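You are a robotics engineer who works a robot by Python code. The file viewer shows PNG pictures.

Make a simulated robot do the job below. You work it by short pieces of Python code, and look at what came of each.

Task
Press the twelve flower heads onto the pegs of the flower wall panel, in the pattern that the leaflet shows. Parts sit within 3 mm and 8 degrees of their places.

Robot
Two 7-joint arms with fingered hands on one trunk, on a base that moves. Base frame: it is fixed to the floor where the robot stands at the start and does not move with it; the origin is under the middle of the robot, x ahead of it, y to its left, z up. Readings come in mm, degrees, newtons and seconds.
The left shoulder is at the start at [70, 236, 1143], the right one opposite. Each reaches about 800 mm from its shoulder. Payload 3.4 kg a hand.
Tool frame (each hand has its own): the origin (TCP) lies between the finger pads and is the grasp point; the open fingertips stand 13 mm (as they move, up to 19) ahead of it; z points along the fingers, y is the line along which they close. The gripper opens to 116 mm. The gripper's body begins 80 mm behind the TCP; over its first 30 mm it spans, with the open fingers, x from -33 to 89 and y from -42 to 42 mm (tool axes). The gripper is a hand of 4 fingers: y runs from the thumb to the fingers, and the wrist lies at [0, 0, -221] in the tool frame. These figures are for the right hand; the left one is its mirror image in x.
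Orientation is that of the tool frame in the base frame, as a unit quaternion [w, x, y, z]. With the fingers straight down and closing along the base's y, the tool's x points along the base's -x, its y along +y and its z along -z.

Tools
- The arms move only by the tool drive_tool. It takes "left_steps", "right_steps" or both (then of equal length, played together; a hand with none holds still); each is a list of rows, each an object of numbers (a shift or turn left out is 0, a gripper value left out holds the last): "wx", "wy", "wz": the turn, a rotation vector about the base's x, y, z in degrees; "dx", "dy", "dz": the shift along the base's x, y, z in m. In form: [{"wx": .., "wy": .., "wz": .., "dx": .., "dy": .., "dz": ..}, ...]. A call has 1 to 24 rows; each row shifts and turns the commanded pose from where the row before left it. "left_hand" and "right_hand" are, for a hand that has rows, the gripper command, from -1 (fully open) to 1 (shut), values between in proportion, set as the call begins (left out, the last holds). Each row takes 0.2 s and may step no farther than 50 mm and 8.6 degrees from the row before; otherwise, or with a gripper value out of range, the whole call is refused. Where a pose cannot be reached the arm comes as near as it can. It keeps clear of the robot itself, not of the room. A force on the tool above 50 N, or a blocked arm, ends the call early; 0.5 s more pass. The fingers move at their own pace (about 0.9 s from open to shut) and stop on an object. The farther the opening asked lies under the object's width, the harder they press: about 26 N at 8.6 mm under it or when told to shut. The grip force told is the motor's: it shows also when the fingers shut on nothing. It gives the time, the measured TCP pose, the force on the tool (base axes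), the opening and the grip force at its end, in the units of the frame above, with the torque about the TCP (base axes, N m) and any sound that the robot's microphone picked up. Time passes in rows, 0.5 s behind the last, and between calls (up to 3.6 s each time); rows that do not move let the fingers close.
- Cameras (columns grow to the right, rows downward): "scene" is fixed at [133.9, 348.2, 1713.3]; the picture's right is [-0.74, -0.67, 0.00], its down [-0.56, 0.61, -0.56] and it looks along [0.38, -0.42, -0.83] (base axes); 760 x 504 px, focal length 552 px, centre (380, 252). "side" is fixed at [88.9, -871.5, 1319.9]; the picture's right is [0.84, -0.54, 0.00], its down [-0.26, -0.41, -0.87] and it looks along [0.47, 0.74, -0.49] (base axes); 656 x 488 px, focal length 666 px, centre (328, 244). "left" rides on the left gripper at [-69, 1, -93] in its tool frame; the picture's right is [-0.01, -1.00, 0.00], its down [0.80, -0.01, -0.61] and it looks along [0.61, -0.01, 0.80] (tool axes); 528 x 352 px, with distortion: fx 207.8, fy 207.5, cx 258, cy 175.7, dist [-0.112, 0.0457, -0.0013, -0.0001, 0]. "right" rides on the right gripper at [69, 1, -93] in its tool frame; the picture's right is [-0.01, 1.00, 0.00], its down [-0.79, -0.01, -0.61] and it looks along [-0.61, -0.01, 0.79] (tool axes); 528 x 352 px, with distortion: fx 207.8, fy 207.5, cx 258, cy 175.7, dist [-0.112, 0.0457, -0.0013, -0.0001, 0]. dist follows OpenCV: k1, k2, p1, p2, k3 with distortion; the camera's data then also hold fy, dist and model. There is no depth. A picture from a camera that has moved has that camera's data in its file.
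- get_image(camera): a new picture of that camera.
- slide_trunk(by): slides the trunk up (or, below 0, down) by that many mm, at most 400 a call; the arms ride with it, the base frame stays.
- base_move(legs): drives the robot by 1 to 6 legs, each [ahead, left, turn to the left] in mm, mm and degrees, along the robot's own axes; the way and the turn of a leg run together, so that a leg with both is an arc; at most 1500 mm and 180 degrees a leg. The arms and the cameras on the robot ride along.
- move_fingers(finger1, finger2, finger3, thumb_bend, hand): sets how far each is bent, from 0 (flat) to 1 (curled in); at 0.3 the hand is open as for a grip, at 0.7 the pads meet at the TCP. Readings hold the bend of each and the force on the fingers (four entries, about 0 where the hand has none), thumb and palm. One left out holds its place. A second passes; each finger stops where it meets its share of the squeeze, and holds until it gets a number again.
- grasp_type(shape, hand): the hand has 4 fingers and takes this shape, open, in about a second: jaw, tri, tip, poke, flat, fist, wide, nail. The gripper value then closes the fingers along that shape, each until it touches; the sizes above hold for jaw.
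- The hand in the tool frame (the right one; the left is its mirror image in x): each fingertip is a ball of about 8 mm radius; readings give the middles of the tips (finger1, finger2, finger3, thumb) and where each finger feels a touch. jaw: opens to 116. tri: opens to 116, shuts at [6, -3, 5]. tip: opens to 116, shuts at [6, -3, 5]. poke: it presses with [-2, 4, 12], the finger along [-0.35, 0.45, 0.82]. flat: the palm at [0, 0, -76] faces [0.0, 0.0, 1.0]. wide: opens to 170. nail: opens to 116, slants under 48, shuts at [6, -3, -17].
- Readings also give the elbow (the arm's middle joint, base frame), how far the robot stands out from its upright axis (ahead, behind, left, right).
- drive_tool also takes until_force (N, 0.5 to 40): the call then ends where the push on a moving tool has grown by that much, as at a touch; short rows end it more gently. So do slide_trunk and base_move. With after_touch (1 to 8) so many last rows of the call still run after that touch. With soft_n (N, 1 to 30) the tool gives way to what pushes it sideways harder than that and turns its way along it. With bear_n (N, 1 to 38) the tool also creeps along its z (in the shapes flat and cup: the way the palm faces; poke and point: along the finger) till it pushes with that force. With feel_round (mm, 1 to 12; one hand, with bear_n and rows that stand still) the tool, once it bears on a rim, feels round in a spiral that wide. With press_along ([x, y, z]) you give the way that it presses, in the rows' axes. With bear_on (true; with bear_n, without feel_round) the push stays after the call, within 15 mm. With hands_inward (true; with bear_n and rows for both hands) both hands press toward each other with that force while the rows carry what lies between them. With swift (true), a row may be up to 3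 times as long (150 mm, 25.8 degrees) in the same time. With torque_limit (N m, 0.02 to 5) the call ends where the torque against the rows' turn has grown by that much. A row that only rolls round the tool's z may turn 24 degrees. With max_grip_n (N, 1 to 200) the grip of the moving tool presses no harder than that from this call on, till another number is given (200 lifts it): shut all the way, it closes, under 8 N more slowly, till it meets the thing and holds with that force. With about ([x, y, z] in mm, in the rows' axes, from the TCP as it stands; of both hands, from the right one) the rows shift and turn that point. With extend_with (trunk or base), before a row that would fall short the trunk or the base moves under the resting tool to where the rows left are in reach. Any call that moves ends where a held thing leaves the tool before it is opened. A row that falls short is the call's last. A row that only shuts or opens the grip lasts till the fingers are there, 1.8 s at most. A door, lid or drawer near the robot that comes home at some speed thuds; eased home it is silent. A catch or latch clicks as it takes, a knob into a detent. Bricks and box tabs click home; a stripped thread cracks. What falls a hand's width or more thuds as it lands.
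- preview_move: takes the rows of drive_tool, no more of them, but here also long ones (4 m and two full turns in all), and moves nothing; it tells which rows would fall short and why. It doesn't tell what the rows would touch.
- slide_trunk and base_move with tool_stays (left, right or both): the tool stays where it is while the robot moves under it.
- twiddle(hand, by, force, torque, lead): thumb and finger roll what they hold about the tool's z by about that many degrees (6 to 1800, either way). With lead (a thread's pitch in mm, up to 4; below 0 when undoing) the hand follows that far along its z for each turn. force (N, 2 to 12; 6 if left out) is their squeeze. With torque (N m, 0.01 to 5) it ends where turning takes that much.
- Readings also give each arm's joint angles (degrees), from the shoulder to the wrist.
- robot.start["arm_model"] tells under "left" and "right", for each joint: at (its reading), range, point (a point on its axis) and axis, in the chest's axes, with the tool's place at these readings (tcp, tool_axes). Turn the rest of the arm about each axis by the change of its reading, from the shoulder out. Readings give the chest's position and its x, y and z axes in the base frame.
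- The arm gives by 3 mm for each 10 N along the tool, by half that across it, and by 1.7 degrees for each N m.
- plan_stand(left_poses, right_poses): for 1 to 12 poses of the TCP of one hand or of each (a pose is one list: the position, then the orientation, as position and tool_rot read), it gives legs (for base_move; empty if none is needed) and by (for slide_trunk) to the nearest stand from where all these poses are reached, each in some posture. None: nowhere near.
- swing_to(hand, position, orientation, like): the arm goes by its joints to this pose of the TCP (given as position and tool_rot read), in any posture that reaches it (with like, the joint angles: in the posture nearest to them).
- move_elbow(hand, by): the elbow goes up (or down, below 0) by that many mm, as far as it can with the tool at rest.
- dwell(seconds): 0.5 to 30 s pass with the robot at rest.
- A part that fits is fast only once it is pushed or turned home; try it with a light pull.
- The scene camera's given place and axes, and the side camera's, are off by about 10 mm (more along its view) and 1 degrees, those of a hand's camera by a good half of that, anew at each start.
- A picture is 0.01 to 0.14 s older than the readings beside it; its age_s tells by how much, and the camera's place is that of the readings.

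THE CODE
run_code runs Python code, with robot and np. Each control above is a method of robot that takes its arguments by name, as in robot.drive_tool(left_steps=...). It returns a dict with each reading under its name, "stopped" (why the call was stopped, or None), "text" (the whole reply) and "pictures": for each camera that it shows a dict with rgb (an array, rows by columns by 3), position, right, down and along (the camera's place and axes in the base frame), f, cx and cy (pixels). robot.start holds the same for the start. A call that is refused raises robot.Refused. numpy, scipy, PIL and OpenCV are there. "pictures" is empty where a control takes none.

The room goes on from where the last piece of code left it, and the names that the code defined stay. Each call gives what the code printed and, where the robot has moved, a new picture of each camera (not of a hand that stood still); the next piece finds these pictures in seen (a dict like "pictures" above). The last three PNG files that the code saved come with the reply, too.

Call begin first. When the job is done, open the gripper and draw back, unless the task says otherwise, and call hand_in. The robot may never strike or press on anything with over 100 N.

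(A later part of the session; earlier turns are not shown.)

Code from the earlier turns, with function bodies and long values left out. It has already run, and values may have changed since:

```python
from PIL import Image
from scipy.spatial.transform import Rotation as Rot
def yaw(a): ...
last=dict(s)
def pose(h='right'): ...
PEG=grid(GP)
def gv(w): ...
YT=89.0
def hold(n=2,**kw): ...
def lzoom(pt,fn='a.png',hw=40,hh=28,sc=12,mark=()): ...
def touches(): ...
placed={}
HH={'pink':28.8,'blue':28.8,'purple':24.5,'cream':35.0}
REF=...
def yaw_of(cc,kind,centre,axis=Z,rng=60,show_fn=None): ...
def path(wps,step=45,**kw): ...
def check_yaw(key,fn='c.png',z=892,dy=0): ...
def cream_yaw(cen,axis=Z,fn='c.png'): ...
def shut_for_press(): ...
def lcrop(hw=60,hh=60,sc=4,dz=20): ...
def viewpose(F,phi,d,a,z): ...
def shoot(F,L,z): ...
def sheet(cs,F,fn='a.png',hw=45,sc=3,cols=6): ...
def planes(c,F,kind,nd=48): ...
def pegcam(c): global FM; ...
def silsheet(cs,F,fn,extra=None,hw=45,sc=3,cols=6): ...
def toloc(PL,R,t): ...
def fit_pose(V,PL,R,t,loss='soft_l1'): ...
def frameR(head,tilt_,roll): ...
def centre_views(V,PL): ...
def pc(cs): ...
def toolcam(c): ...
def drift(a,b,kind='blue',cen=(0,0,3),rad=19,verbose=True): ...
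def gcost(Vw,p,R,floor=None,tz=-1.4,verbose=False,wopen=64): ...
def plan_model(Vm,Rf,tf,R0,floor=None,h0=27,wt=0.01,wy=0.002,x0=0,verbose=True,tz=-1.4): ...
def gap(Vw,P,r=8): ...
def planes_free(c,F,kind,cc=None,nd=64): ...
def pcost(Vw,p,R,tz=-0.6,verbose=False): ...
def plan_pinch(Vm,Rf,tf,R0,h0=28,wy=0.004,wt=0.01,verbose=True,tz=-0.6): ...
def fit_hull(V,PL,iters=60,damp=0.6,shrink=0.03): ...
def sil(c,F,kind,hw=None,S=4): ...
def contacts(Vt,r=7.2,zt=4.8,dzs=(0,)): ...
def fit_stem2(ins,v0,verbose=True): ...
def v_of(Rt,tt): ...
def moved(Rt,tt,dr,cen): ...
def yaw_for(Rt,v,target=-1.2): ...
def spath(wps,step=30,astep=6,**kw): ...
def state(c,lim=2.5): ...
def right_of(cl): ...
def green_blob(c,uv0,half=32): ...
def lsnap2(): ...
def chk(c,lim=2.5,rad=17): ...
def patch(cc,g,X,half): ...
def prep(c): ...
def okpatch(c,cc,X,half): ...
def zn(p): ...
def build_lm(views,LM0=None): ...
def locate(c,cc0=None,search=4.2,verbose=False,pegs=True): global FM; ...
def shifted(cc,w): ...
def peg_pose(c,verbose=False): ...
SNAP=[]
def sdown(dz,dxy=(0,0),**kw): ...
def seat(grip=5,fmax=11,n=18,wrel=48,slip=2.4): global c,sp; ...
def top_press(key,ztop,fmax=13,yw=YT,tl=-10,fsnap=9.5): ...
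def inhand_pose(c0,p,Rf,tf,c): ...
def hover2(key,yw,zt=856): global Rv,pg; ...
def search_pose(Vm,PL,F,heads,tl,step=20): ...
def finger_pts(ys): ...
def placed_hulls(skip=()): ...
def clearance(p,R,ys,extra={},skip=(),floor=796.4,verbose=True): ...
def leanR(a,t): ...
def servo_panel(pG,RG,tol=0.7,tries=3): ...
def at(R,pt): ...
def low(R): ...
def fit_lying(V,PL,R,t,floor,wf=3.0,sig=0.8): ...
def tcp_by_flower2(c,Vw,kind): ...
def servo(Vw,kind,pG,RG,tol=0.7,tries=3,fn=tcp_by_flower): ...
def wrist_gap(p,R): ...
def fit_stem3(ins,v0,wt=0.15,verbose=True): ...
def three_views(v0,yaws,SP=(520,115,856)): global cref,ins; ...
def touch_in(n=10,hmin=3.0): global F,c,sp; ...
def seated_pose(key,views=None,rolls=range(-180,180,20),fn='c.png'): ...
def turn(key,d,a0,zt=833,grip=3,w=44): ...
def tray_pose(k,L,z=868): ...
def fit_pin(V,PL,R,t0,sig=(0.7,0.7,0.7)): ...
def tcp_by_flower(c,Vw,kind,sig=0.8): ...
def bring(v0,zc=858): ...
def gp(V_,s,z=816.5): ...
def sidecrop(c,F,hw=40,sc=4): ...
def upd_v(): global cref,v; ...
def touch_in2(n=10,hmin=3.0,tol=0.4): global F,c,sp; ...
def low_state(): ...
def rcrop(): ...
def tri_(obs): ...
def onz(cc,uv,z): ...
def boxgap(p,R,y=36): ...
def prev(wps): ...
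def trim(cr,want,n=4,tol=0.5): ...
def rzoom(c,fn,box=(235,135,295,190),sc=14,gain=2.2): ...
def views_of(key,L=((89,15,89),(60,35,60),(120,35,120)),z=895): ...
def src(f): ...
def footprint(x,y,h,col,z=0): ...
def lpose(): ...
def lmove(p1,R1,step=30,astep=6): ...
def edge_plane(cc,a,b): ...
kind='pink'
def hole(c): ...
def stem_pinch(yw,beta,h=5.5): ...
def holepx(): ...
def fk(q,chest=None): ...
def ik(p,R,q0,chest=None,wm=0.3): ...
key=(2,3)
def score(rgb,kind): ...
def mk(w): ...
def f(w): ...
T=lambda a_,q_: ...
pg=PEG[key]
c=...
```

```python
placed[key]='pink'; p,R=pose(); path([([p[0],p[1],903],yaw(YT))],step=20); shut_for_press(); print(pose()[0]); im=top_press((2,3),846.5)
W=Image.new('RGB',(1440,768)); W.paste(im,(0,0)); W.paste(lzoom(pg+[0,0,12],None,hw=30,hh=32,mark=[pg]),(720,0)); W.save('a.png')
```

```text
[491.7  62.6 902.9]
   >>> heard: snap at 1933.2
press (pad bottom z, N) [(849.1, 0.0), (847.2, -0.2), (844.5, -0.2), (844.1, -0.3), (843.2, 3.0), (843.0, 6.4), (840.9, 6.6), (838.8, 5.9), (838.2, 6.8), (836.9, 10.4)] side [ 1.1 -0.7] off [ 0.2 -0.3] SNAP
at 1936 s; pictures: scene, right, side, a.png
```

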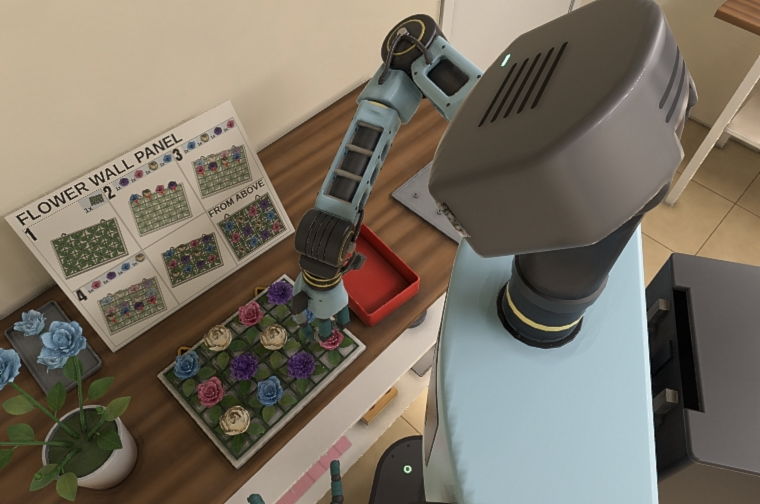

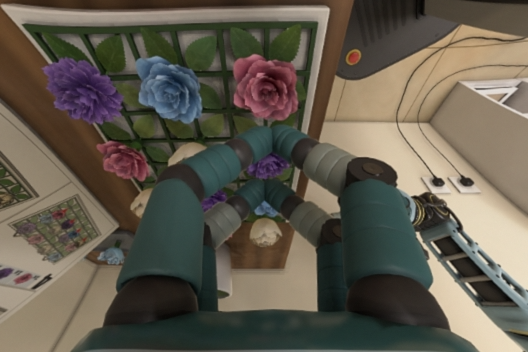

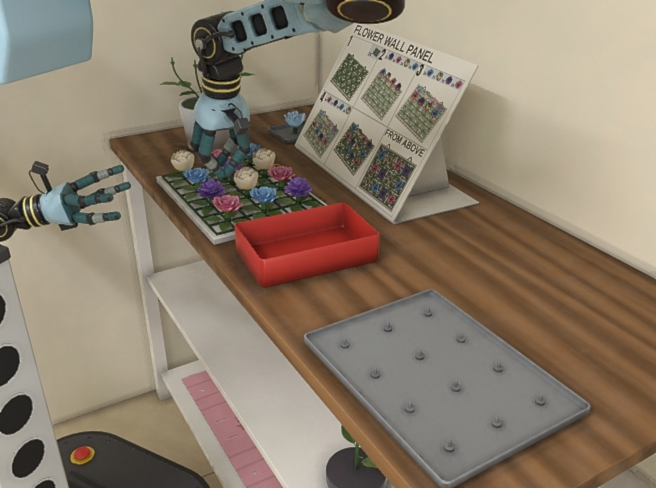

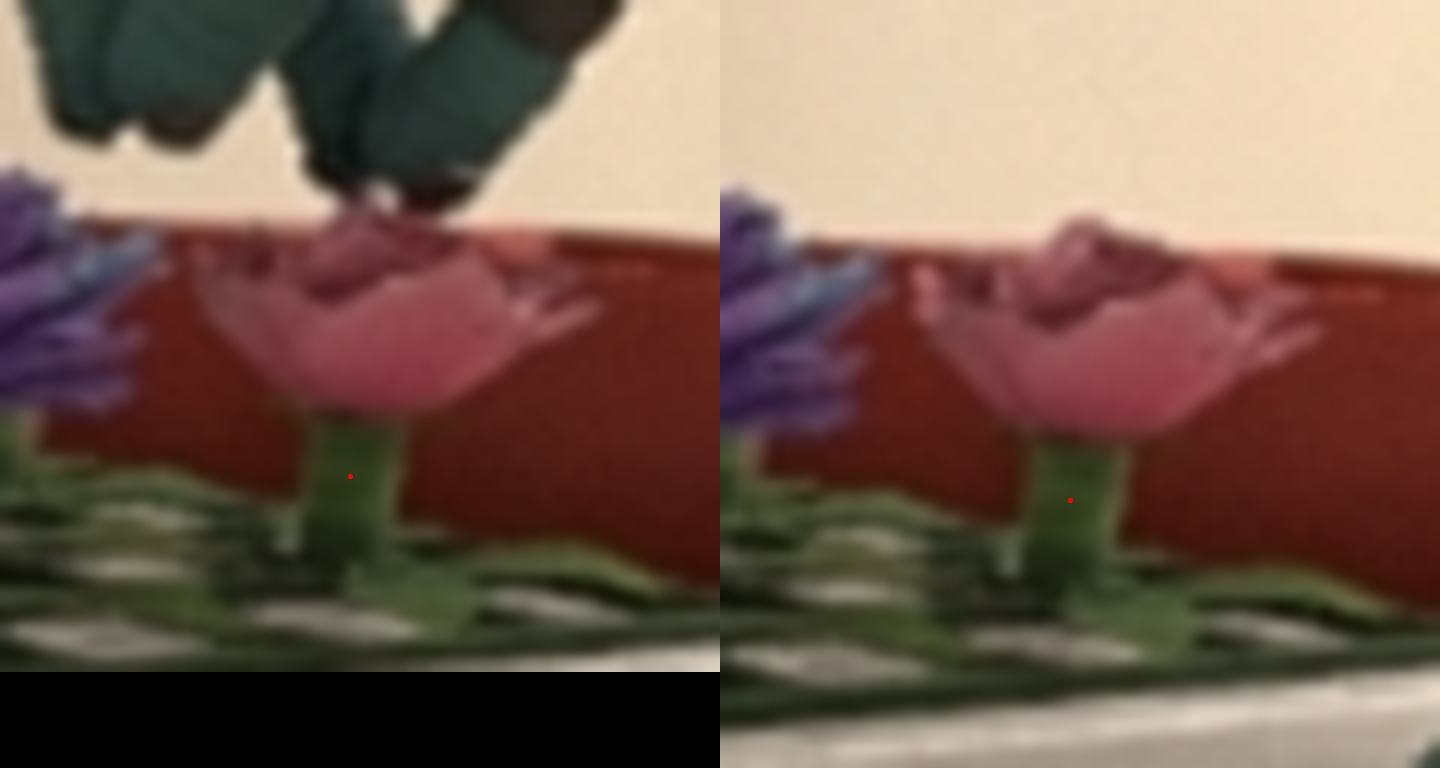

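```python
print({k:np.round(PEG[k],1).tolist() for k in [(0,3),(0,2),(0,1),(0,0),(2,3),(2,0)]})
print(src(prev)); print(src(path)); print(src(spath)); print(pose()[0], last['right_joints'] if 'right_joints' in last else [k for k in last.keys()])
Rp=yaw(YT)*Rot.from_euler('y',-10,degrees=True)
p,R=pose()
prev([([p[0],p[1],900],Rp),(PEG[0,3]*[1,1,0]+[0,-19,900],Rp),(PEG[0,3]*[1,1,0]+[0,-19,850],Rp),(PEG[0,2]*[1,1,0]+[0,-19,900],Rp),(PEG[0,2]*[1,1,0]+[0,-19,850],Rp)])
```

```text
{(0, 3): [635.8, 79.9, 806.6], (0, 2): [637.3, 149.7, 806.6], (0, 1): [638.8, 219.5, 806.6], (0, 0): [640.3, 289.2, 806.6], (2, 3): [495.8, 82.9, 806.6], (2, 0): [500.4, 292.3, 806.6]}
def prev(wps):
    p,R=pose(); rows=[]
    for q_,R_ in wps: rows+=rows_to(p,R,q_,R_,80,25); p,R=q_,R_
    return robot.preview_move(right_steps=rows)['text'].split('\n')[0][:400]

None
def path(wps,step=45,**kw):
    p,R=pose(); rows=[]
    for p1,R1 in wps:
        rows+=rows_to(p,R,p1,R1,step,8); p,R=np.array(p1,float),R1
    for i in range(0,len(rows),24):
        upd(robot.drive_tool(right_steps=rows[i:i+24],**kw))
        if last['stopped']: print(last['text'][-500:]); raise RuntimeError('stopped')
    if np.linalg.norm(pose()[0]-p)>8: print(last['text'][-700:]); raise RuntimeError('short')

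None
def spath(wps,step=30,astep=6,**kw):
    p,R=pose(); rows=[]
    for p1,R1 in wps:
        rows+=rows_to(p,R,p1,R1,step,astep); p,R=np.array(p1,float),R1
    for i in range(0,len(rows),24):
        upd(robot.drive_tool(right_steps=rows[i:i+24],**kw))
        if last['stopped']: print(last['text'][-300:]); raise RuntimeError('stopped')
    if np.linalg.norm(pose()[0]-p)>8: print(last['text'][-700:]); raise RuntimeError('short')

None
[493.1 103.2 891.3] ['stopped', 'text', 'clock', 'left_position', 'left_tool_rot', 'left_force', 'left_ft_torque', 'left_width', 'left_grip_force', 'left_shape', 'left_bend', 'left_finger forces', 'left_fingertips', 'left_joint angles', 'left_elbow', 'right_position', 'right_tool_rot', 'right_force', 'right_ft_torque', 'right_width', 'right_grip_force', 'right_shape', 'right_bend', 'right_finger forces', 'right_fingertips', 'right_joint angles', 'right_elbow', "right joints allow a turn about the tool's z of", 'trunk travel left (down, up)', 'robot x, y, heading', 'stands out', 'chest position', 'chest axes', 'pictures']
at 1936 s; pictures: scene, side
```

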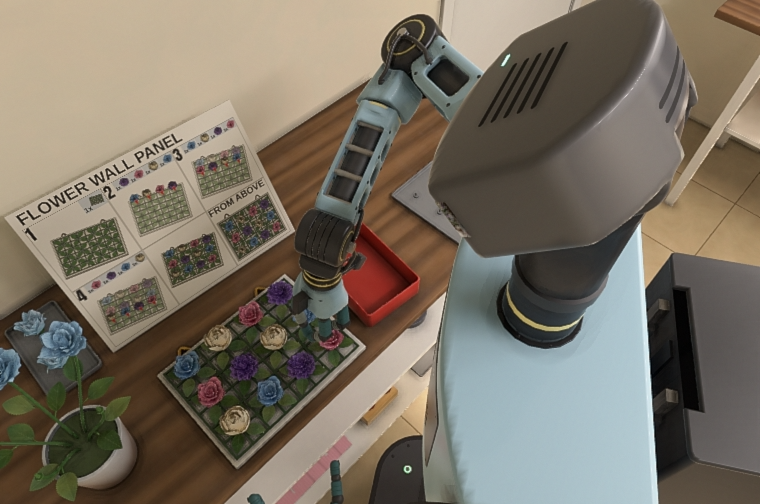

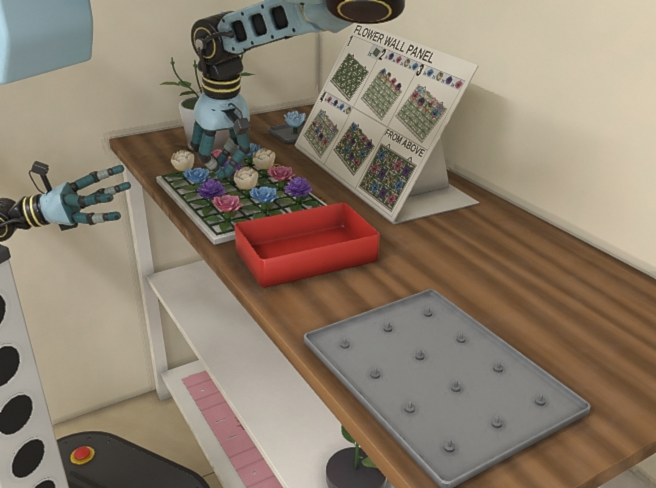

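```python
print(last['right_joint angles'], last['right_elbow'], last['chest position'])
print(prev([([p[0],p[1],900],Rp),(PEG[0,3]*[1,1,0]+[0,19,900],Rp),(PEG[0,3]*[1,1,0]+[0,19,850],Rp),(PEG[0,2]*[1,1,0]+[0,19,900],Rp),(PEG[0,2]*[1,1,0]+[0,19,850],Rp)]))
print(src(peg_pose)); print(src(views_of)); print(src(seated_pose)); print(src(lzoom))
```

```text
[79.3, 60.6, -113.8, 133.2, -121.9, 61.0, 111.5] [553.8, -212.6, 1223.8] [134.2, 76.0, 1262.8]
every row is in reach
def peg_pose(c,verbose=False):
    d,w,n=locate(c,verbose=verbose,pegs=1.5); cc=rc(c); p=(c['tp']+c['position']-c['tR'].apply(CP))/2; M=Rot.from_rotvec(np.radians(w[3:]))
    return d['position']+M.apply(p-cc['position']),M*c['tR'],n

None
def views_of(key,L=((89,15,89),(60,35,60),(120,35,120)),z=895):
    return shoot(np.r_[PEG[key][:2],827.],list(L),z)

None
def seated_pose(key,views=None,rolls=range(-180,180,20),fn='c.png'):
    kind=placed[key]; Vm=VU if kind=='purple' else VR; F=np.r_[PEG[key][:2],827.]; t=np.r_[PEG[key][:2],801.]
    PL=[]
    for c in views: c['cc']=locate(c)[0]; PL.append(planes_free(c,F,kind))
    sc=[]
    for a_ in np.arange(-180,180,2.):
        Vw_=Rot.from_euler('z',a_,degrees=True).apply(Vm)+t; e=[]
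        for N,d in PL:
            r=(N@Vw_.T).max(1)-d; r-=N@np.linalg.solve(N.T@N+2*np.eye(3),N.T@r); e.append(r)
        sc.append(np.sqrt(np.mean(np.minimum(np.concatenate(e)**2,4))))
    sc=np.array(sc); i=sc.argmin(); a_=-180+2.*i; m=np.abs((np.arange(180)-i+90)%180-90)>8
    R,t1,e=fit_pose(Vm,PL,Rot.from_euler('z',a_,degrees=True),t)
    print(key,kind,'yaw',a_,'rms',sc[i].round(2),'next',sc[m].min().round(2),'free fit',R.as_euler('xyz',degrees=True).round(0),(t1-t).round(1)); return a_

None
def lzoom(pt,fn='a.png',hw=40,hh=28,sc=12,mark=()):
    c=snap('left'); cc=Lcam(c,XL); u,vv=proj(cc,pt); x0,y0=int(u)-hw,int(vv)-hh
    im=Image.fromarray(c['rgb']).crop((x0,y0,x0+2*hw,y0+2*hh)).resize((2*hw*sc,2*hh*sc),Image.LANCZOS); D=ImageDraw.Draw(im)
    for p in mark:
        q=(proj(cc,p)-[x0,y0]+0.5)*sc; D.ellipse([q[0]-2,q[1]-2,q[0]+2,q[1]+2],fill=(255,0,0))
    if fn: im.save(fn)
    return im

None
at 1936 s; pictures: scene, side
```

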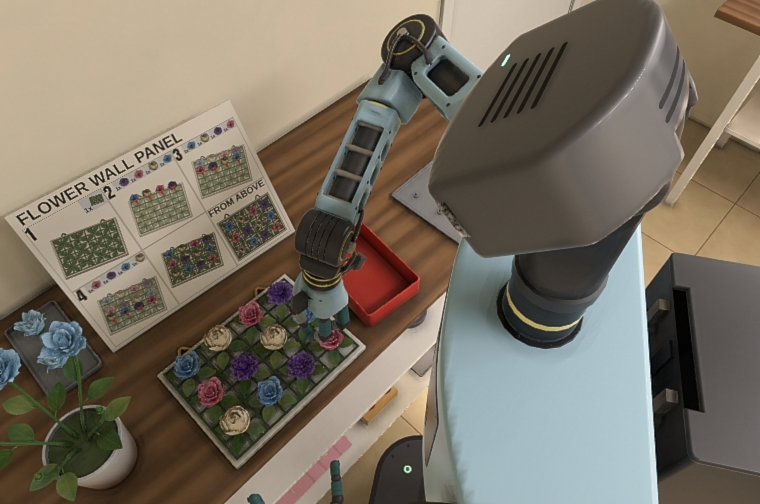

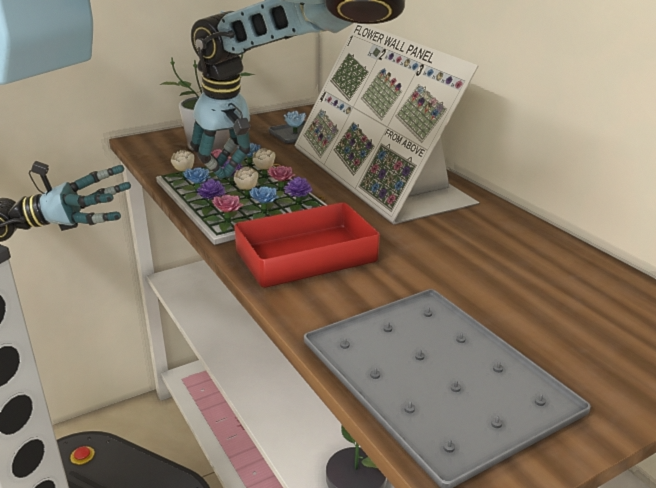

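```python
p,R=pose(); spath([([p[0]+5,p[1],900],Rp),(PEG[0,3]*[1,1,0]+[-2,19,900],Rp)],step=25)
print(last['right_joint angles'], last['right_elbow'])
im=top_press((0,3),845,fmax=12); im.save('a.png'); print(last['right_joint angles'])
```

```text
[83.0, 60.9, -108.6, 108.2, -99.6, 58.1, 80.9] [557.2, -210.7, 1236.3]
press (pad bottom z, N) [(846.6, -0.3), (844.5, 0.1), (843.1, 0.7), (842.9, 3.5), (842.7, 6.4), (842.0, 9.9), (842.6, 13.5)] side [ 1. -1.] off [0.7 1.4] no snap
[83.5, 60.3, -109.8, 108.3, -100.3, 57.1, 81.5]
at 1947 s; pictures: scene, right, side, a.png
```

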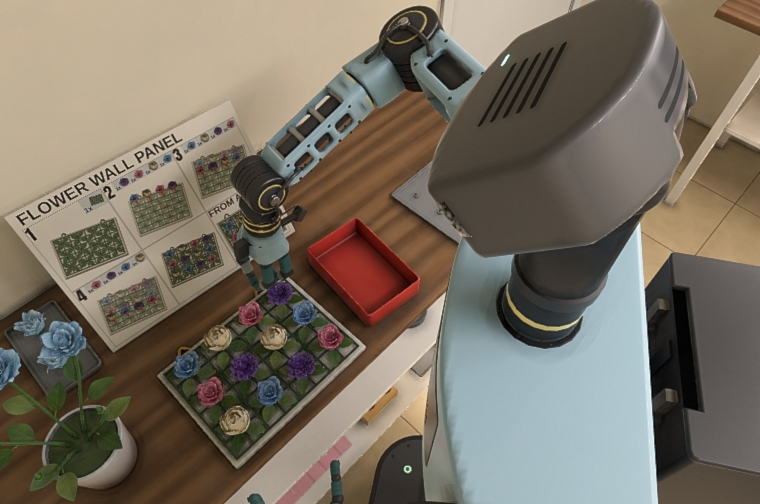

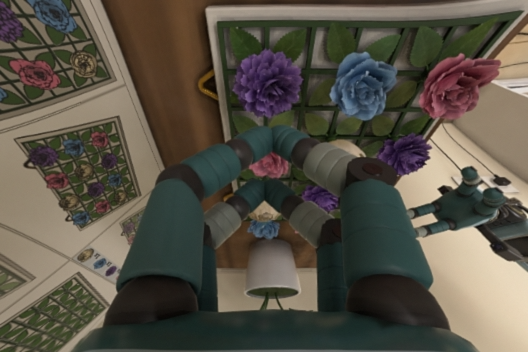

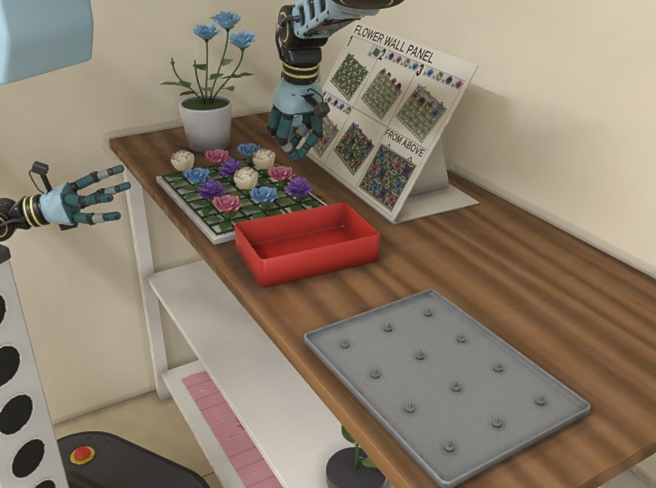

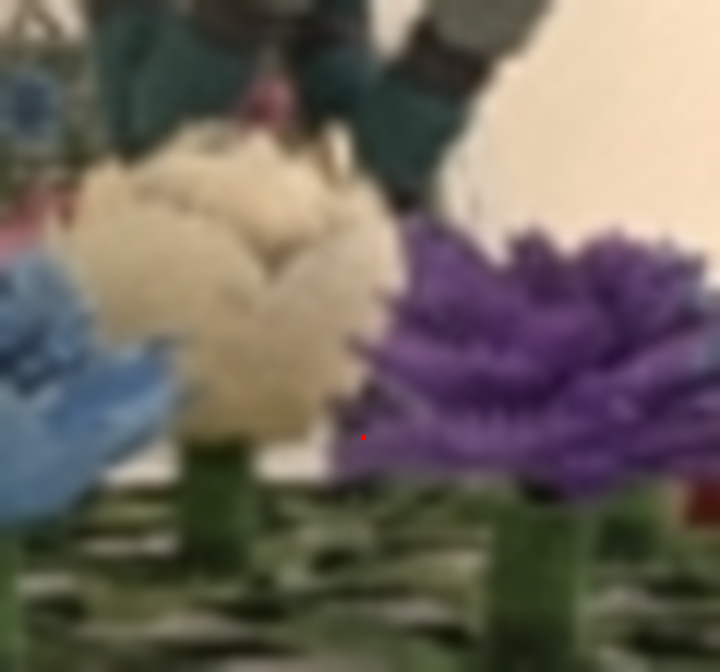

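```python
p,R=pose(); spath([([p[0],p[1],900],Rp),(PEG[0,2]*[1,1,0]+[-2,19,900],Rp)],step=25)
im=top_press((0,2),842,fmax=12); im.save('a.png'); print(last['right_joint angles'])
```

```text
press (pad bottom z, N) [(844.3, 0.3), (840.4, -0.4), (838.7, -0.3), (838.1, 2.9), (838.4, 5.6), (838.1, 8.2), (838.1, 10.4), (840.3, 12.6)] side [ 2.4 -0.4] off [ 2.4 -1.2] no snap
[81.7, 46.3, -107.6, 98.1, -98.9, 57.6, 85.3]
at 1958 s; pictures: scene, right, side, a.png
```

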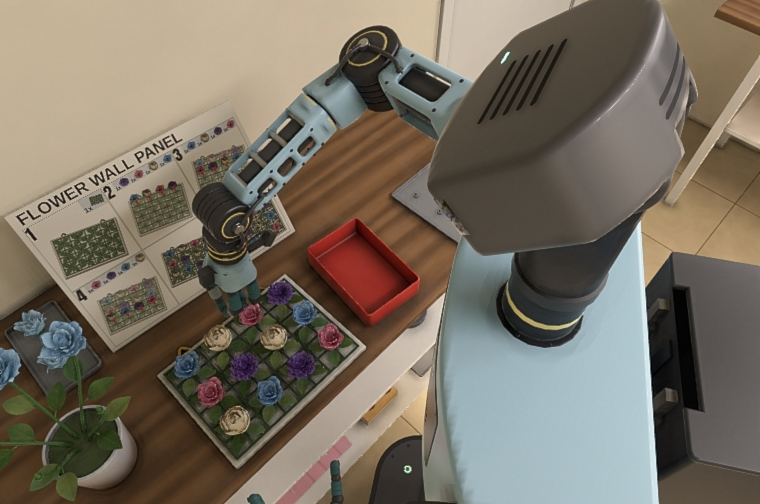

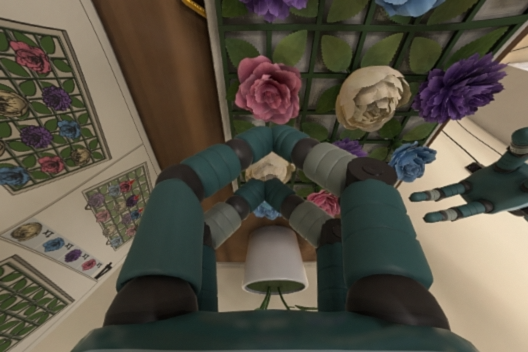

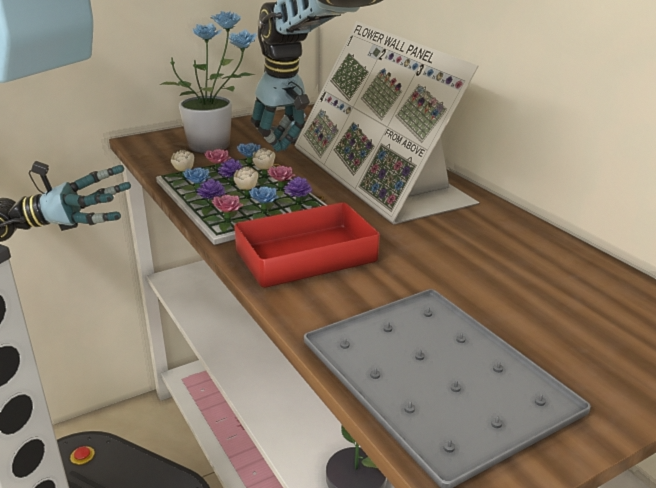

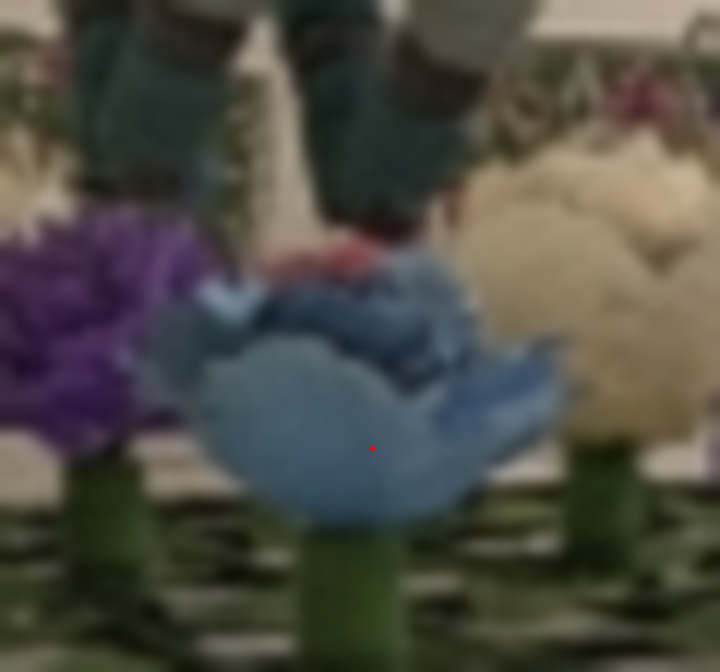

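```python
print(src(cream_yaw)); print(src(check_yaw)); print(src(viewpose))
for k in PEG if isinstance(PEG,dict) else [(i,j) for i in range(3) for j in range(4)]:
    F_=np.r_[PEG[k][:2],827.]
    print(k,placed[k],[(np.round(viewpose(F_,a,b,c_,895)[0]).tolist(),wrist_gap(*viewpose(F_,a,b,c_,895))) for a,b,c_ in ((89,15,89),(60,35,60),(120,35,120))])
```

```text
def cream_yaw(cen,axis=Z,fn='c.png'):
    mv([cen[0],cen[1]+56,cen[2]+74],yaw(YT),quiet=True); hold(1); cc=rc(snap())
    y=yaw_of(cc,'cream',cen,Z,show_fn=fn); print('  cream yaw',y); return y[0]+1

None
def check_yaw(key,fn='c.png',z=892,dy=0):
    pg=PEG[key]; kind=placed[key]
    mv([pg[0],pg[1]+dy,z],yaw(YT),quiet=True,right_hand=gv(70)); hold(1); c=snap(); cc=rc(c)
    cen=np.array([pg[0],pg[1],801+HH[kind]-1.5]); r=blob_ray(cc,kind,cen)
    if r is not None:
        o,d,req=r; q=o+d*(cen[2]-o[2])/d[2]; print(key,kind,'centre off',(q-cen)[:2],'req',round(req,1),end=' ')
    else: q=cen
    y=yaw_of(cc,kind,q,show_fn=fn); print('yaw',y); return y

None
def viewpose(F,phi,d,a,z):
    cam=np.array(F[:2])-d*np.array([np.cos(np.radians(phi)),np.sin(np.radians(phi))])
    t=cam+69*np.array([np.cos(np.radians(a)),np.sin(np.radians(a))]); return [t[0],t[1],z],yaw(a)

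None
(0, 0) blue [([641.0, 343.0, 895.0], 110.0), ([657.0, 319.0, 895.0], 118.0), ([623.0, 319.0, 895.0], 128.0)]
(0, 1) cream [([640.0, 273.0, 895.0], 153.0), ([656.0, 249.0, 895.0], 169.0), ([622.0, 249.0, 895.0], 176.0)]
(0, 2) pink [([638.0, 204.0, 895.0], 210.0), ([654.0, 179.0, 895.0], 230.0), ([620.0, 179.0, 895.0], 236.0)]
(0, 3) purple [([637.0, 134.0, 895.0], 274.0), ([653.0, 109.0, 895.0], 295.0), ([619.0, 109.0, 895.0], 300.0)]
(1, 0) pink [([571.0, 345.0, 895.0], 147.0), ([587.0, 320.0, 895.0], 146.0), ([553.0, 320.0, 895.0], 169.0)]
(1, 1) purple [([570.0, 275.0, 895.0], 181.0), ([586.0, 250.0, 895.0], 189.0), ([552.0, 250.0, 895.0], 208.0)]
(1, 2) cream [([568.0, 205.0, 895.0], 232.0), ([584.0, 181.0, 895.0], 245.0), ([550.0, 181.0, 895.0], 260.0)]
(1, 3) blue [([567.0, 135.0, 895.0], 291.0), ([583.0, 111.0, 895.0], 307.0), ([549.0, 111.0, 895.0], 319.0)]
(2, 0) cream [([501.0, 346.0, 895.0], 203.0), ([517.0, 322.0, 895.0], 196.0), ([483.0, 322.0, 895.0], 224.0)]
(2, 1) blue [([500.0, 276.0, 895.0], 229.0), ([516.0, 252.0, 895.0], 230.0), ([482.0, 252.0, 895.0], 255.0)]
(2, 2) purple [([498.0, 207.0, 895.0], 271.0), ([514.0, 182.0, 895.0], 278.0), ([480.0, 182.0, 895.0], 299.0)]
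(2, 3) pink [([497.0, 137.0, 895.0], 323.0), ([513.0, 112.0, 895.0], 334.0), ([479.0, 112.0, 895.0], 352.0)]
at 1958 s; pictures: none, as the robot has not moved
```

```python
p,R=pose(); spath([([p[0],p[1],905],yaw(YT))],step=20); hold(3,right_hand=gv(100))
YAWS={}
for k in [(0,2),(1,3)]:
    vv=views_of(k); YAWS[k]=seated_pose(k,vv); print(last['right_joint angles'])
```

```text
(0, 2) pink yaw -4.0 rms 0.4 next 1.23 free fit [-0.  2. -4.] [-1.  -1.1  2.4]
[86.3, 37.5, -110.4, 95.0, -95.5, 67.4, 59.5]
(1, 3) blue yaw -8.0 rms 0.35 next 1.26 free fit [ 2.  1. -7.] [0.3 0.1 2.1]
[87.0, 50.7, -115.1, 118.6, -105.7, 67.3, 71.9]
at 1971 s; pictures: scene, right, side
```

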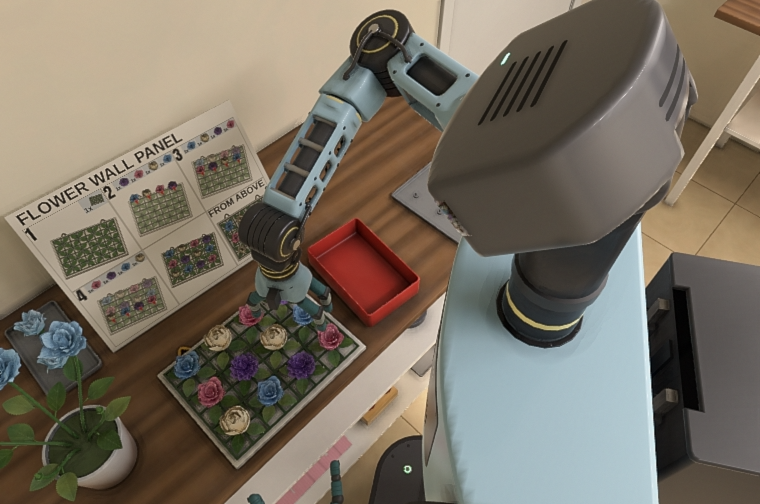

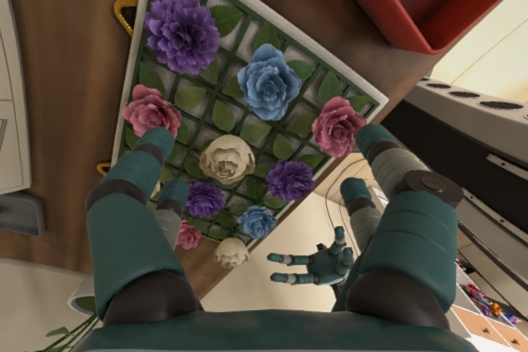

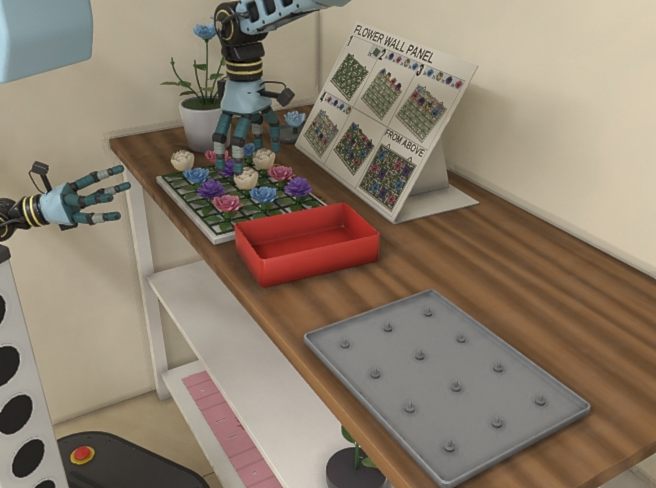

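```python
F_=np.r_[PEG[2,3][:2],827.]; L_=((89,15,89),(60,35,60),(120,35,112))
print(prev([viewpose(F_,a,b,c_,892) for a,b,c_ in L_]))
vv=views_of((2,3),L_,892); YAWS[2,3]=seated_pose((2,3),vv); print(last['right_joint angles'])
```

```text
every row is in reach
(2, 3) pink yaw 2.0 rms 0.37 next 1.24 free fit [0. 1. 3.] [ 0.6 -0.7  1.1]
[85.4, 46.7, -116.6, 126.5, -111.3, 68.3, 92.9]
at 1977 s; pictures: scene, right, side
```

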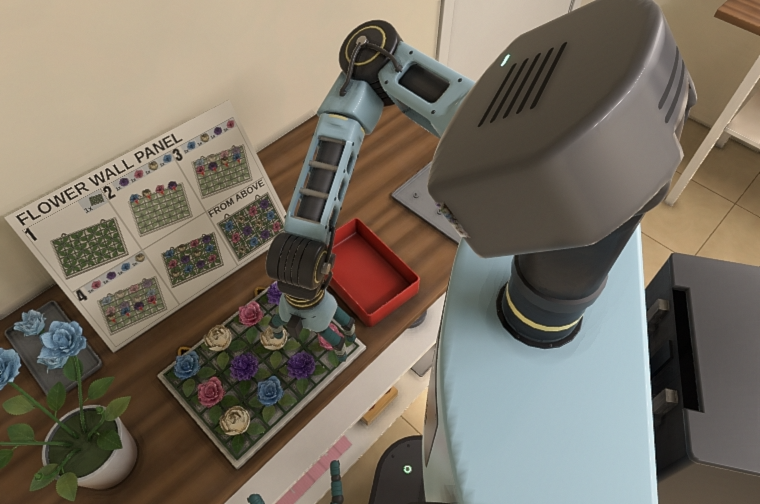

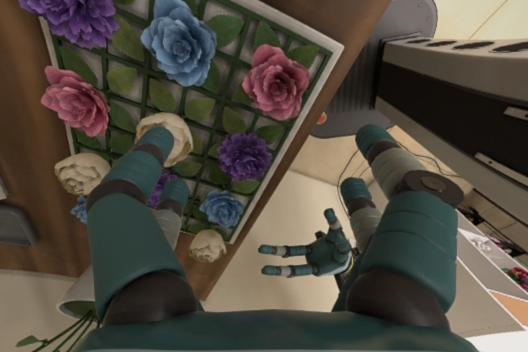

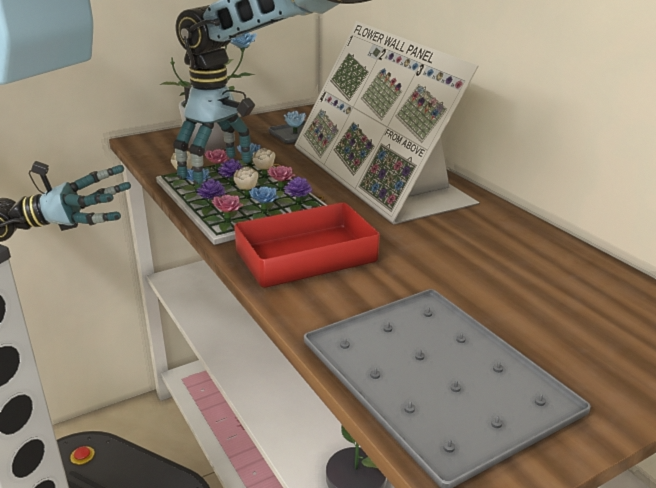

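```python
for k,L_ in [((2,1),((89,15,89),(60,35,60),(120,35,115))),((1,0),((89,45,89),(60,45,60),(120,45,115)))]:
    F_=np.r_[PEG[k][:2],827.]; t_=prev([viewpose(F_,a,b,c_,895) for a,b,c_ in L_]); print(t_)
    if 'every row' not in t_: break
    vv=views_of(k,L_); YAWS[k]=seated_pose(k,vv); print(last['right_joint angles'])
```

```text
every row is in reach
(2, 1) blue yaw -8.0 rms 0.3 next 1.23 free fit [ 2.  0. -8.] [0.  1.3 0.9]
[81.9, 20.4, -107.7, 100.2, -101.7, 71.3, 88.3]
every row is in reach
(1, 0) pink yaw -2.0 rms 0.4 next 1.24 free fit [-2. -0. -2.] [ 0.6 -1.9  2.5]
[80.7, 10.2, -104.3, 72.7, -94.6, 72.3, 69.7]
at 1989 s; pictures: scene, right, side
```

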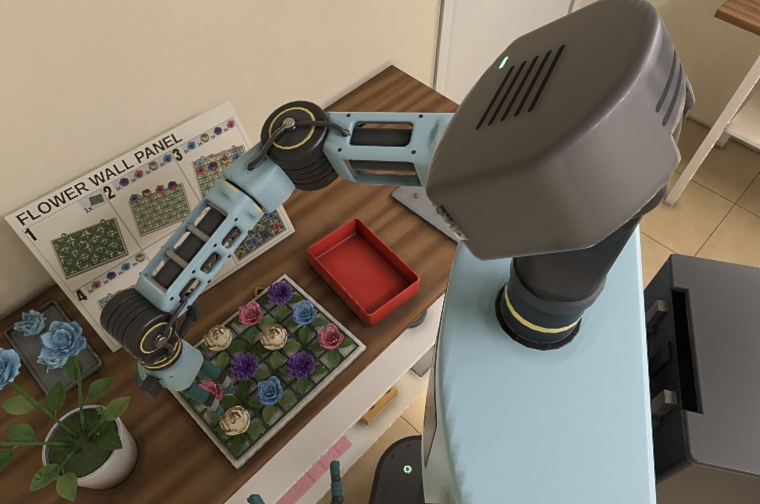

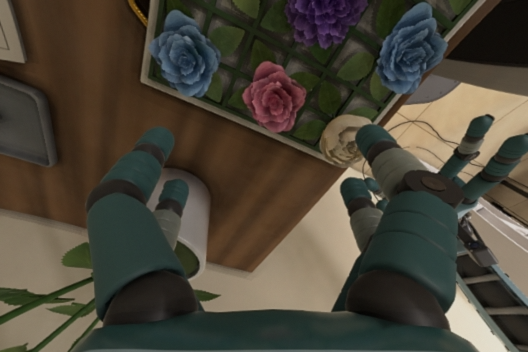

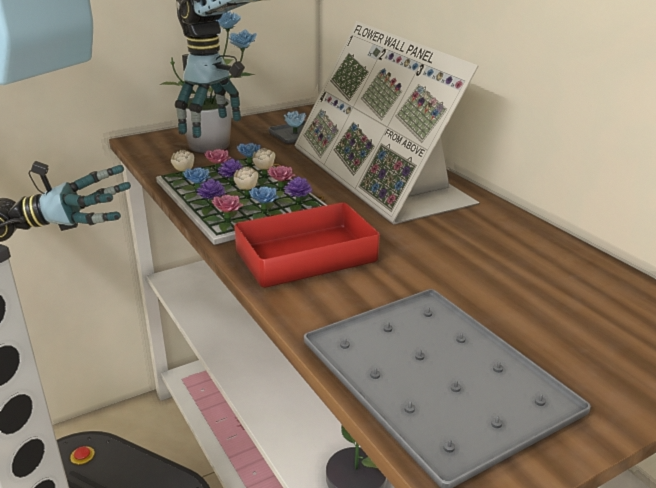

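```python
k=(0,0); L_=((120,50,115),(89,55,89),(65,55,70)); F_=np.r_[PEG[k][:2],827.]
wp=[viewpose(F_,a,b,c_,895) for a,b,c_ in L_]; t_=prev(wp); print(t_,[(np.round(a).tolist(),wrist_gap(a,b)) for a,b in wp])
if 'every row' in t_:
    vv=views_of(k,L_); YAWS[k]=seated_pose(k,vv); print(last['right_joint angles'])
```

```text
every row is in reach [([636.0, 308.0, 895.0], 129.0), ([641.0, 303.0, 895.0], 131.0), ([641.0, 304.0, 895.0], 131.0)]
(0, 0) blue yaw -12.0 rms 0.32 next 1.25 free fit [  1.   4. -10.] [-1.8  0.1 -0.9]
[79.4, 10.2, -101.7, 57.7, -91.8, 73.0, 99.0]
at 1993 s; pictures: scene, right, side
```

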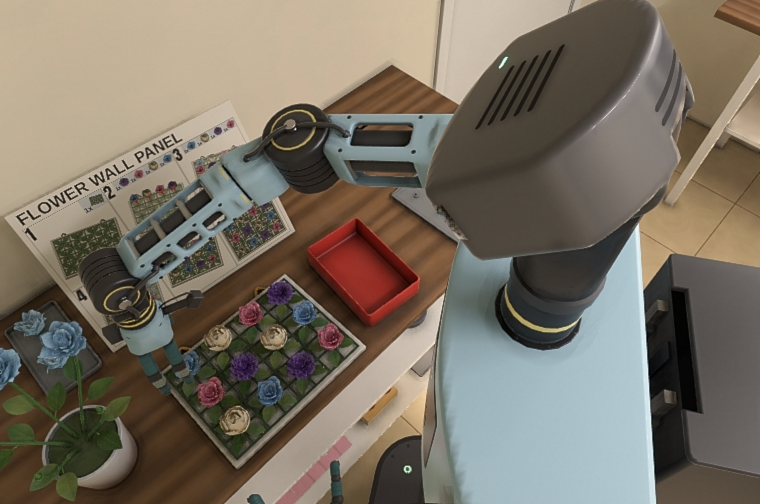

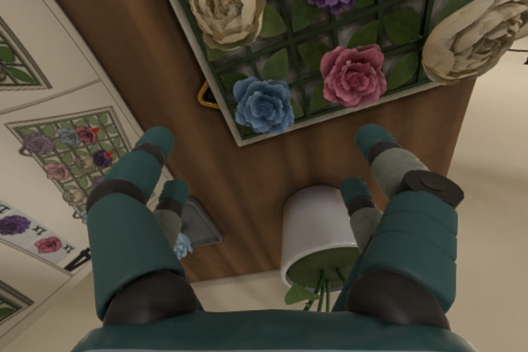

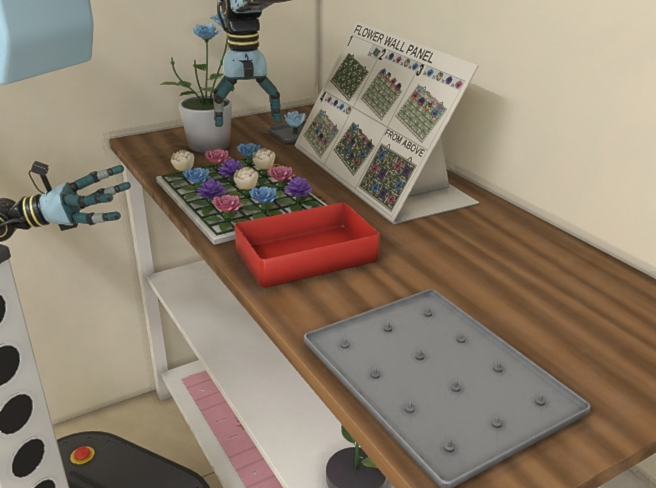

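```python
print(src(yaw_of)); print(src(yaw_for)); print(type(REF), list(REF.keys()) if isinstance(REF,dict) else np.shape(REF)); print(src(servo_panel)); print(HH)
p,R=pose(); spath([([600,230,900],yaw(YT))],step=25)
```

```text
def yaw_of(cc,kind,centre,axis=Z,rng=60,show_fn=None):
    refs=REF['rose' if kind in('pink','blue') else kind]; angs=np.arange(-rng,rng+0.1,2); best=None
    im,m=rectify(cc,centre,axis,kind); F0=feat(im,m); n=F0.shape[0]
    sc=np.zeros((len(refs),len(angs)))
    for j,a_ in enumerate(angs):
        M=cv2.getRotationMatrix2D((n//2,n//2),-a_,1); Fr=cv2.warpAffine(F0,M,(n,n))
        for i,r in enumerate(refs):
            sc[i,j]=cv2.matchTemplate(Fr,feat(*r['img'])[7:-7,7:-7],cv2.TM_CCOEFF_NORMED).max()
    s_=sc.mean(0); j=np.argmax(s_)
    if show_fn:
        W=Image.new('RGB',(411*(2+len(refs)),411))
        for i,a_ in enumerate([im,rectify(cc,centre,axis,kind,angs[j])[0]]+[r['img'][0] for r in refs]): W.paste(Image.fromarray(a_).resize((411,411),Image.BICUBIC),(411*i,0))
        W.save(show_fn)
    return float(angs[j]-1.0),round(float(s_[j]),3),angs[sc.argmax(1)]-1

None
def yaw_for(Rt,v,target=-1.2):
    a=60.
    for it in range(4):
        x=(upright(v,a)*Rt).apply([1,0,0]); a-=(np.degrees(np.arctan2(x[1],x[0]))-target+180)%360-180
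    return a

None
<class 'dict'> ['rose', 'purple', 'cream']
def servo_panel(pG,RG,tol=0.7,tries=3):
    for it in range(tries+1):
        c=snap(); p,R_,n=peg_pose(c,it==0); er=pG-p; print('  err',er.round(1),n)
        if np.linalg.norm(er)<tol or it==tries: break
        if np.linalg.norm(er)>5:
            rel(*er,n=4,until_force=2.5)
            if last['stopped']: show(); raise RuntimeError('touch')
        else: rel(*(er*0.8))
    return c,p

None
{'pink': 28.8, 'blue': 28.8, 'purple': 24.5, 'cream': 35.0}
at 1994 s; pictures: scene, right, side
```

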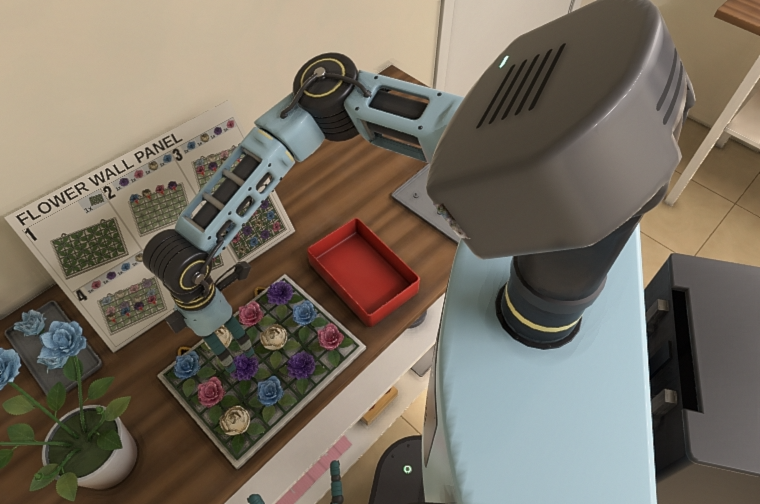

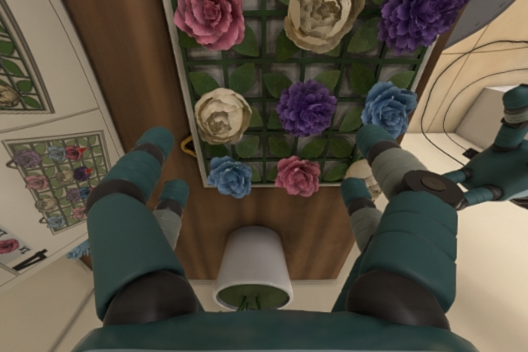

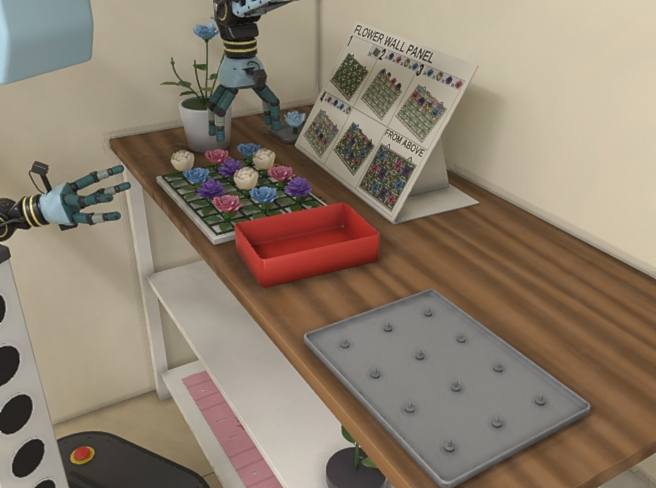

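```python
ims=[]
for k in [(0,1),(1,2),(2,0)]:
    cen=np.r_[PEG[k][:2],801+HH['cream']-1.5]
    t_=prev([([cen[0],cen[1]+56,cen[2]+74],yaw(YT))]); print(k,t_)
    if 'every row' not in t_: continue
    YAWS[k]=cream_yaw(cen,fn='c.png'); ims.append(Image.open('c.png').copy())
W=Image.new('RGB',(ims[0].width,411*len(ims)))
for i,im in enumerate(ims): W.paste(im,(0,411*i))
W=W.resize((W.width*2//3,W.height*2//3)); W.save('c.png'); print(YAWS)
```

```text
(0, 1) every row is in reach
  cream yaw (-11.0, 0.808, array([-11.]))
(1, 2) every row is in reach
  cream yaw (-3.0, 0.812, array([-3.]))
(2, 0) every row is in reach
  cream yaw (-9.0, 0.848, array([-9.]))
{(0, 2): np.float64(-4.0), (1, 3): np.float64(-8.0), (2, 3): np.float64(2.0), (2, 1): np.float64(-8.0), (1, 0): np.float64(-2.0), (0, 0): np.float64(-12.0), (0, 1): -10.0, (1, 2): -2.0, (2, 0): -8.0}
at 1999 s; pictures: scene, right, side, c.png
```

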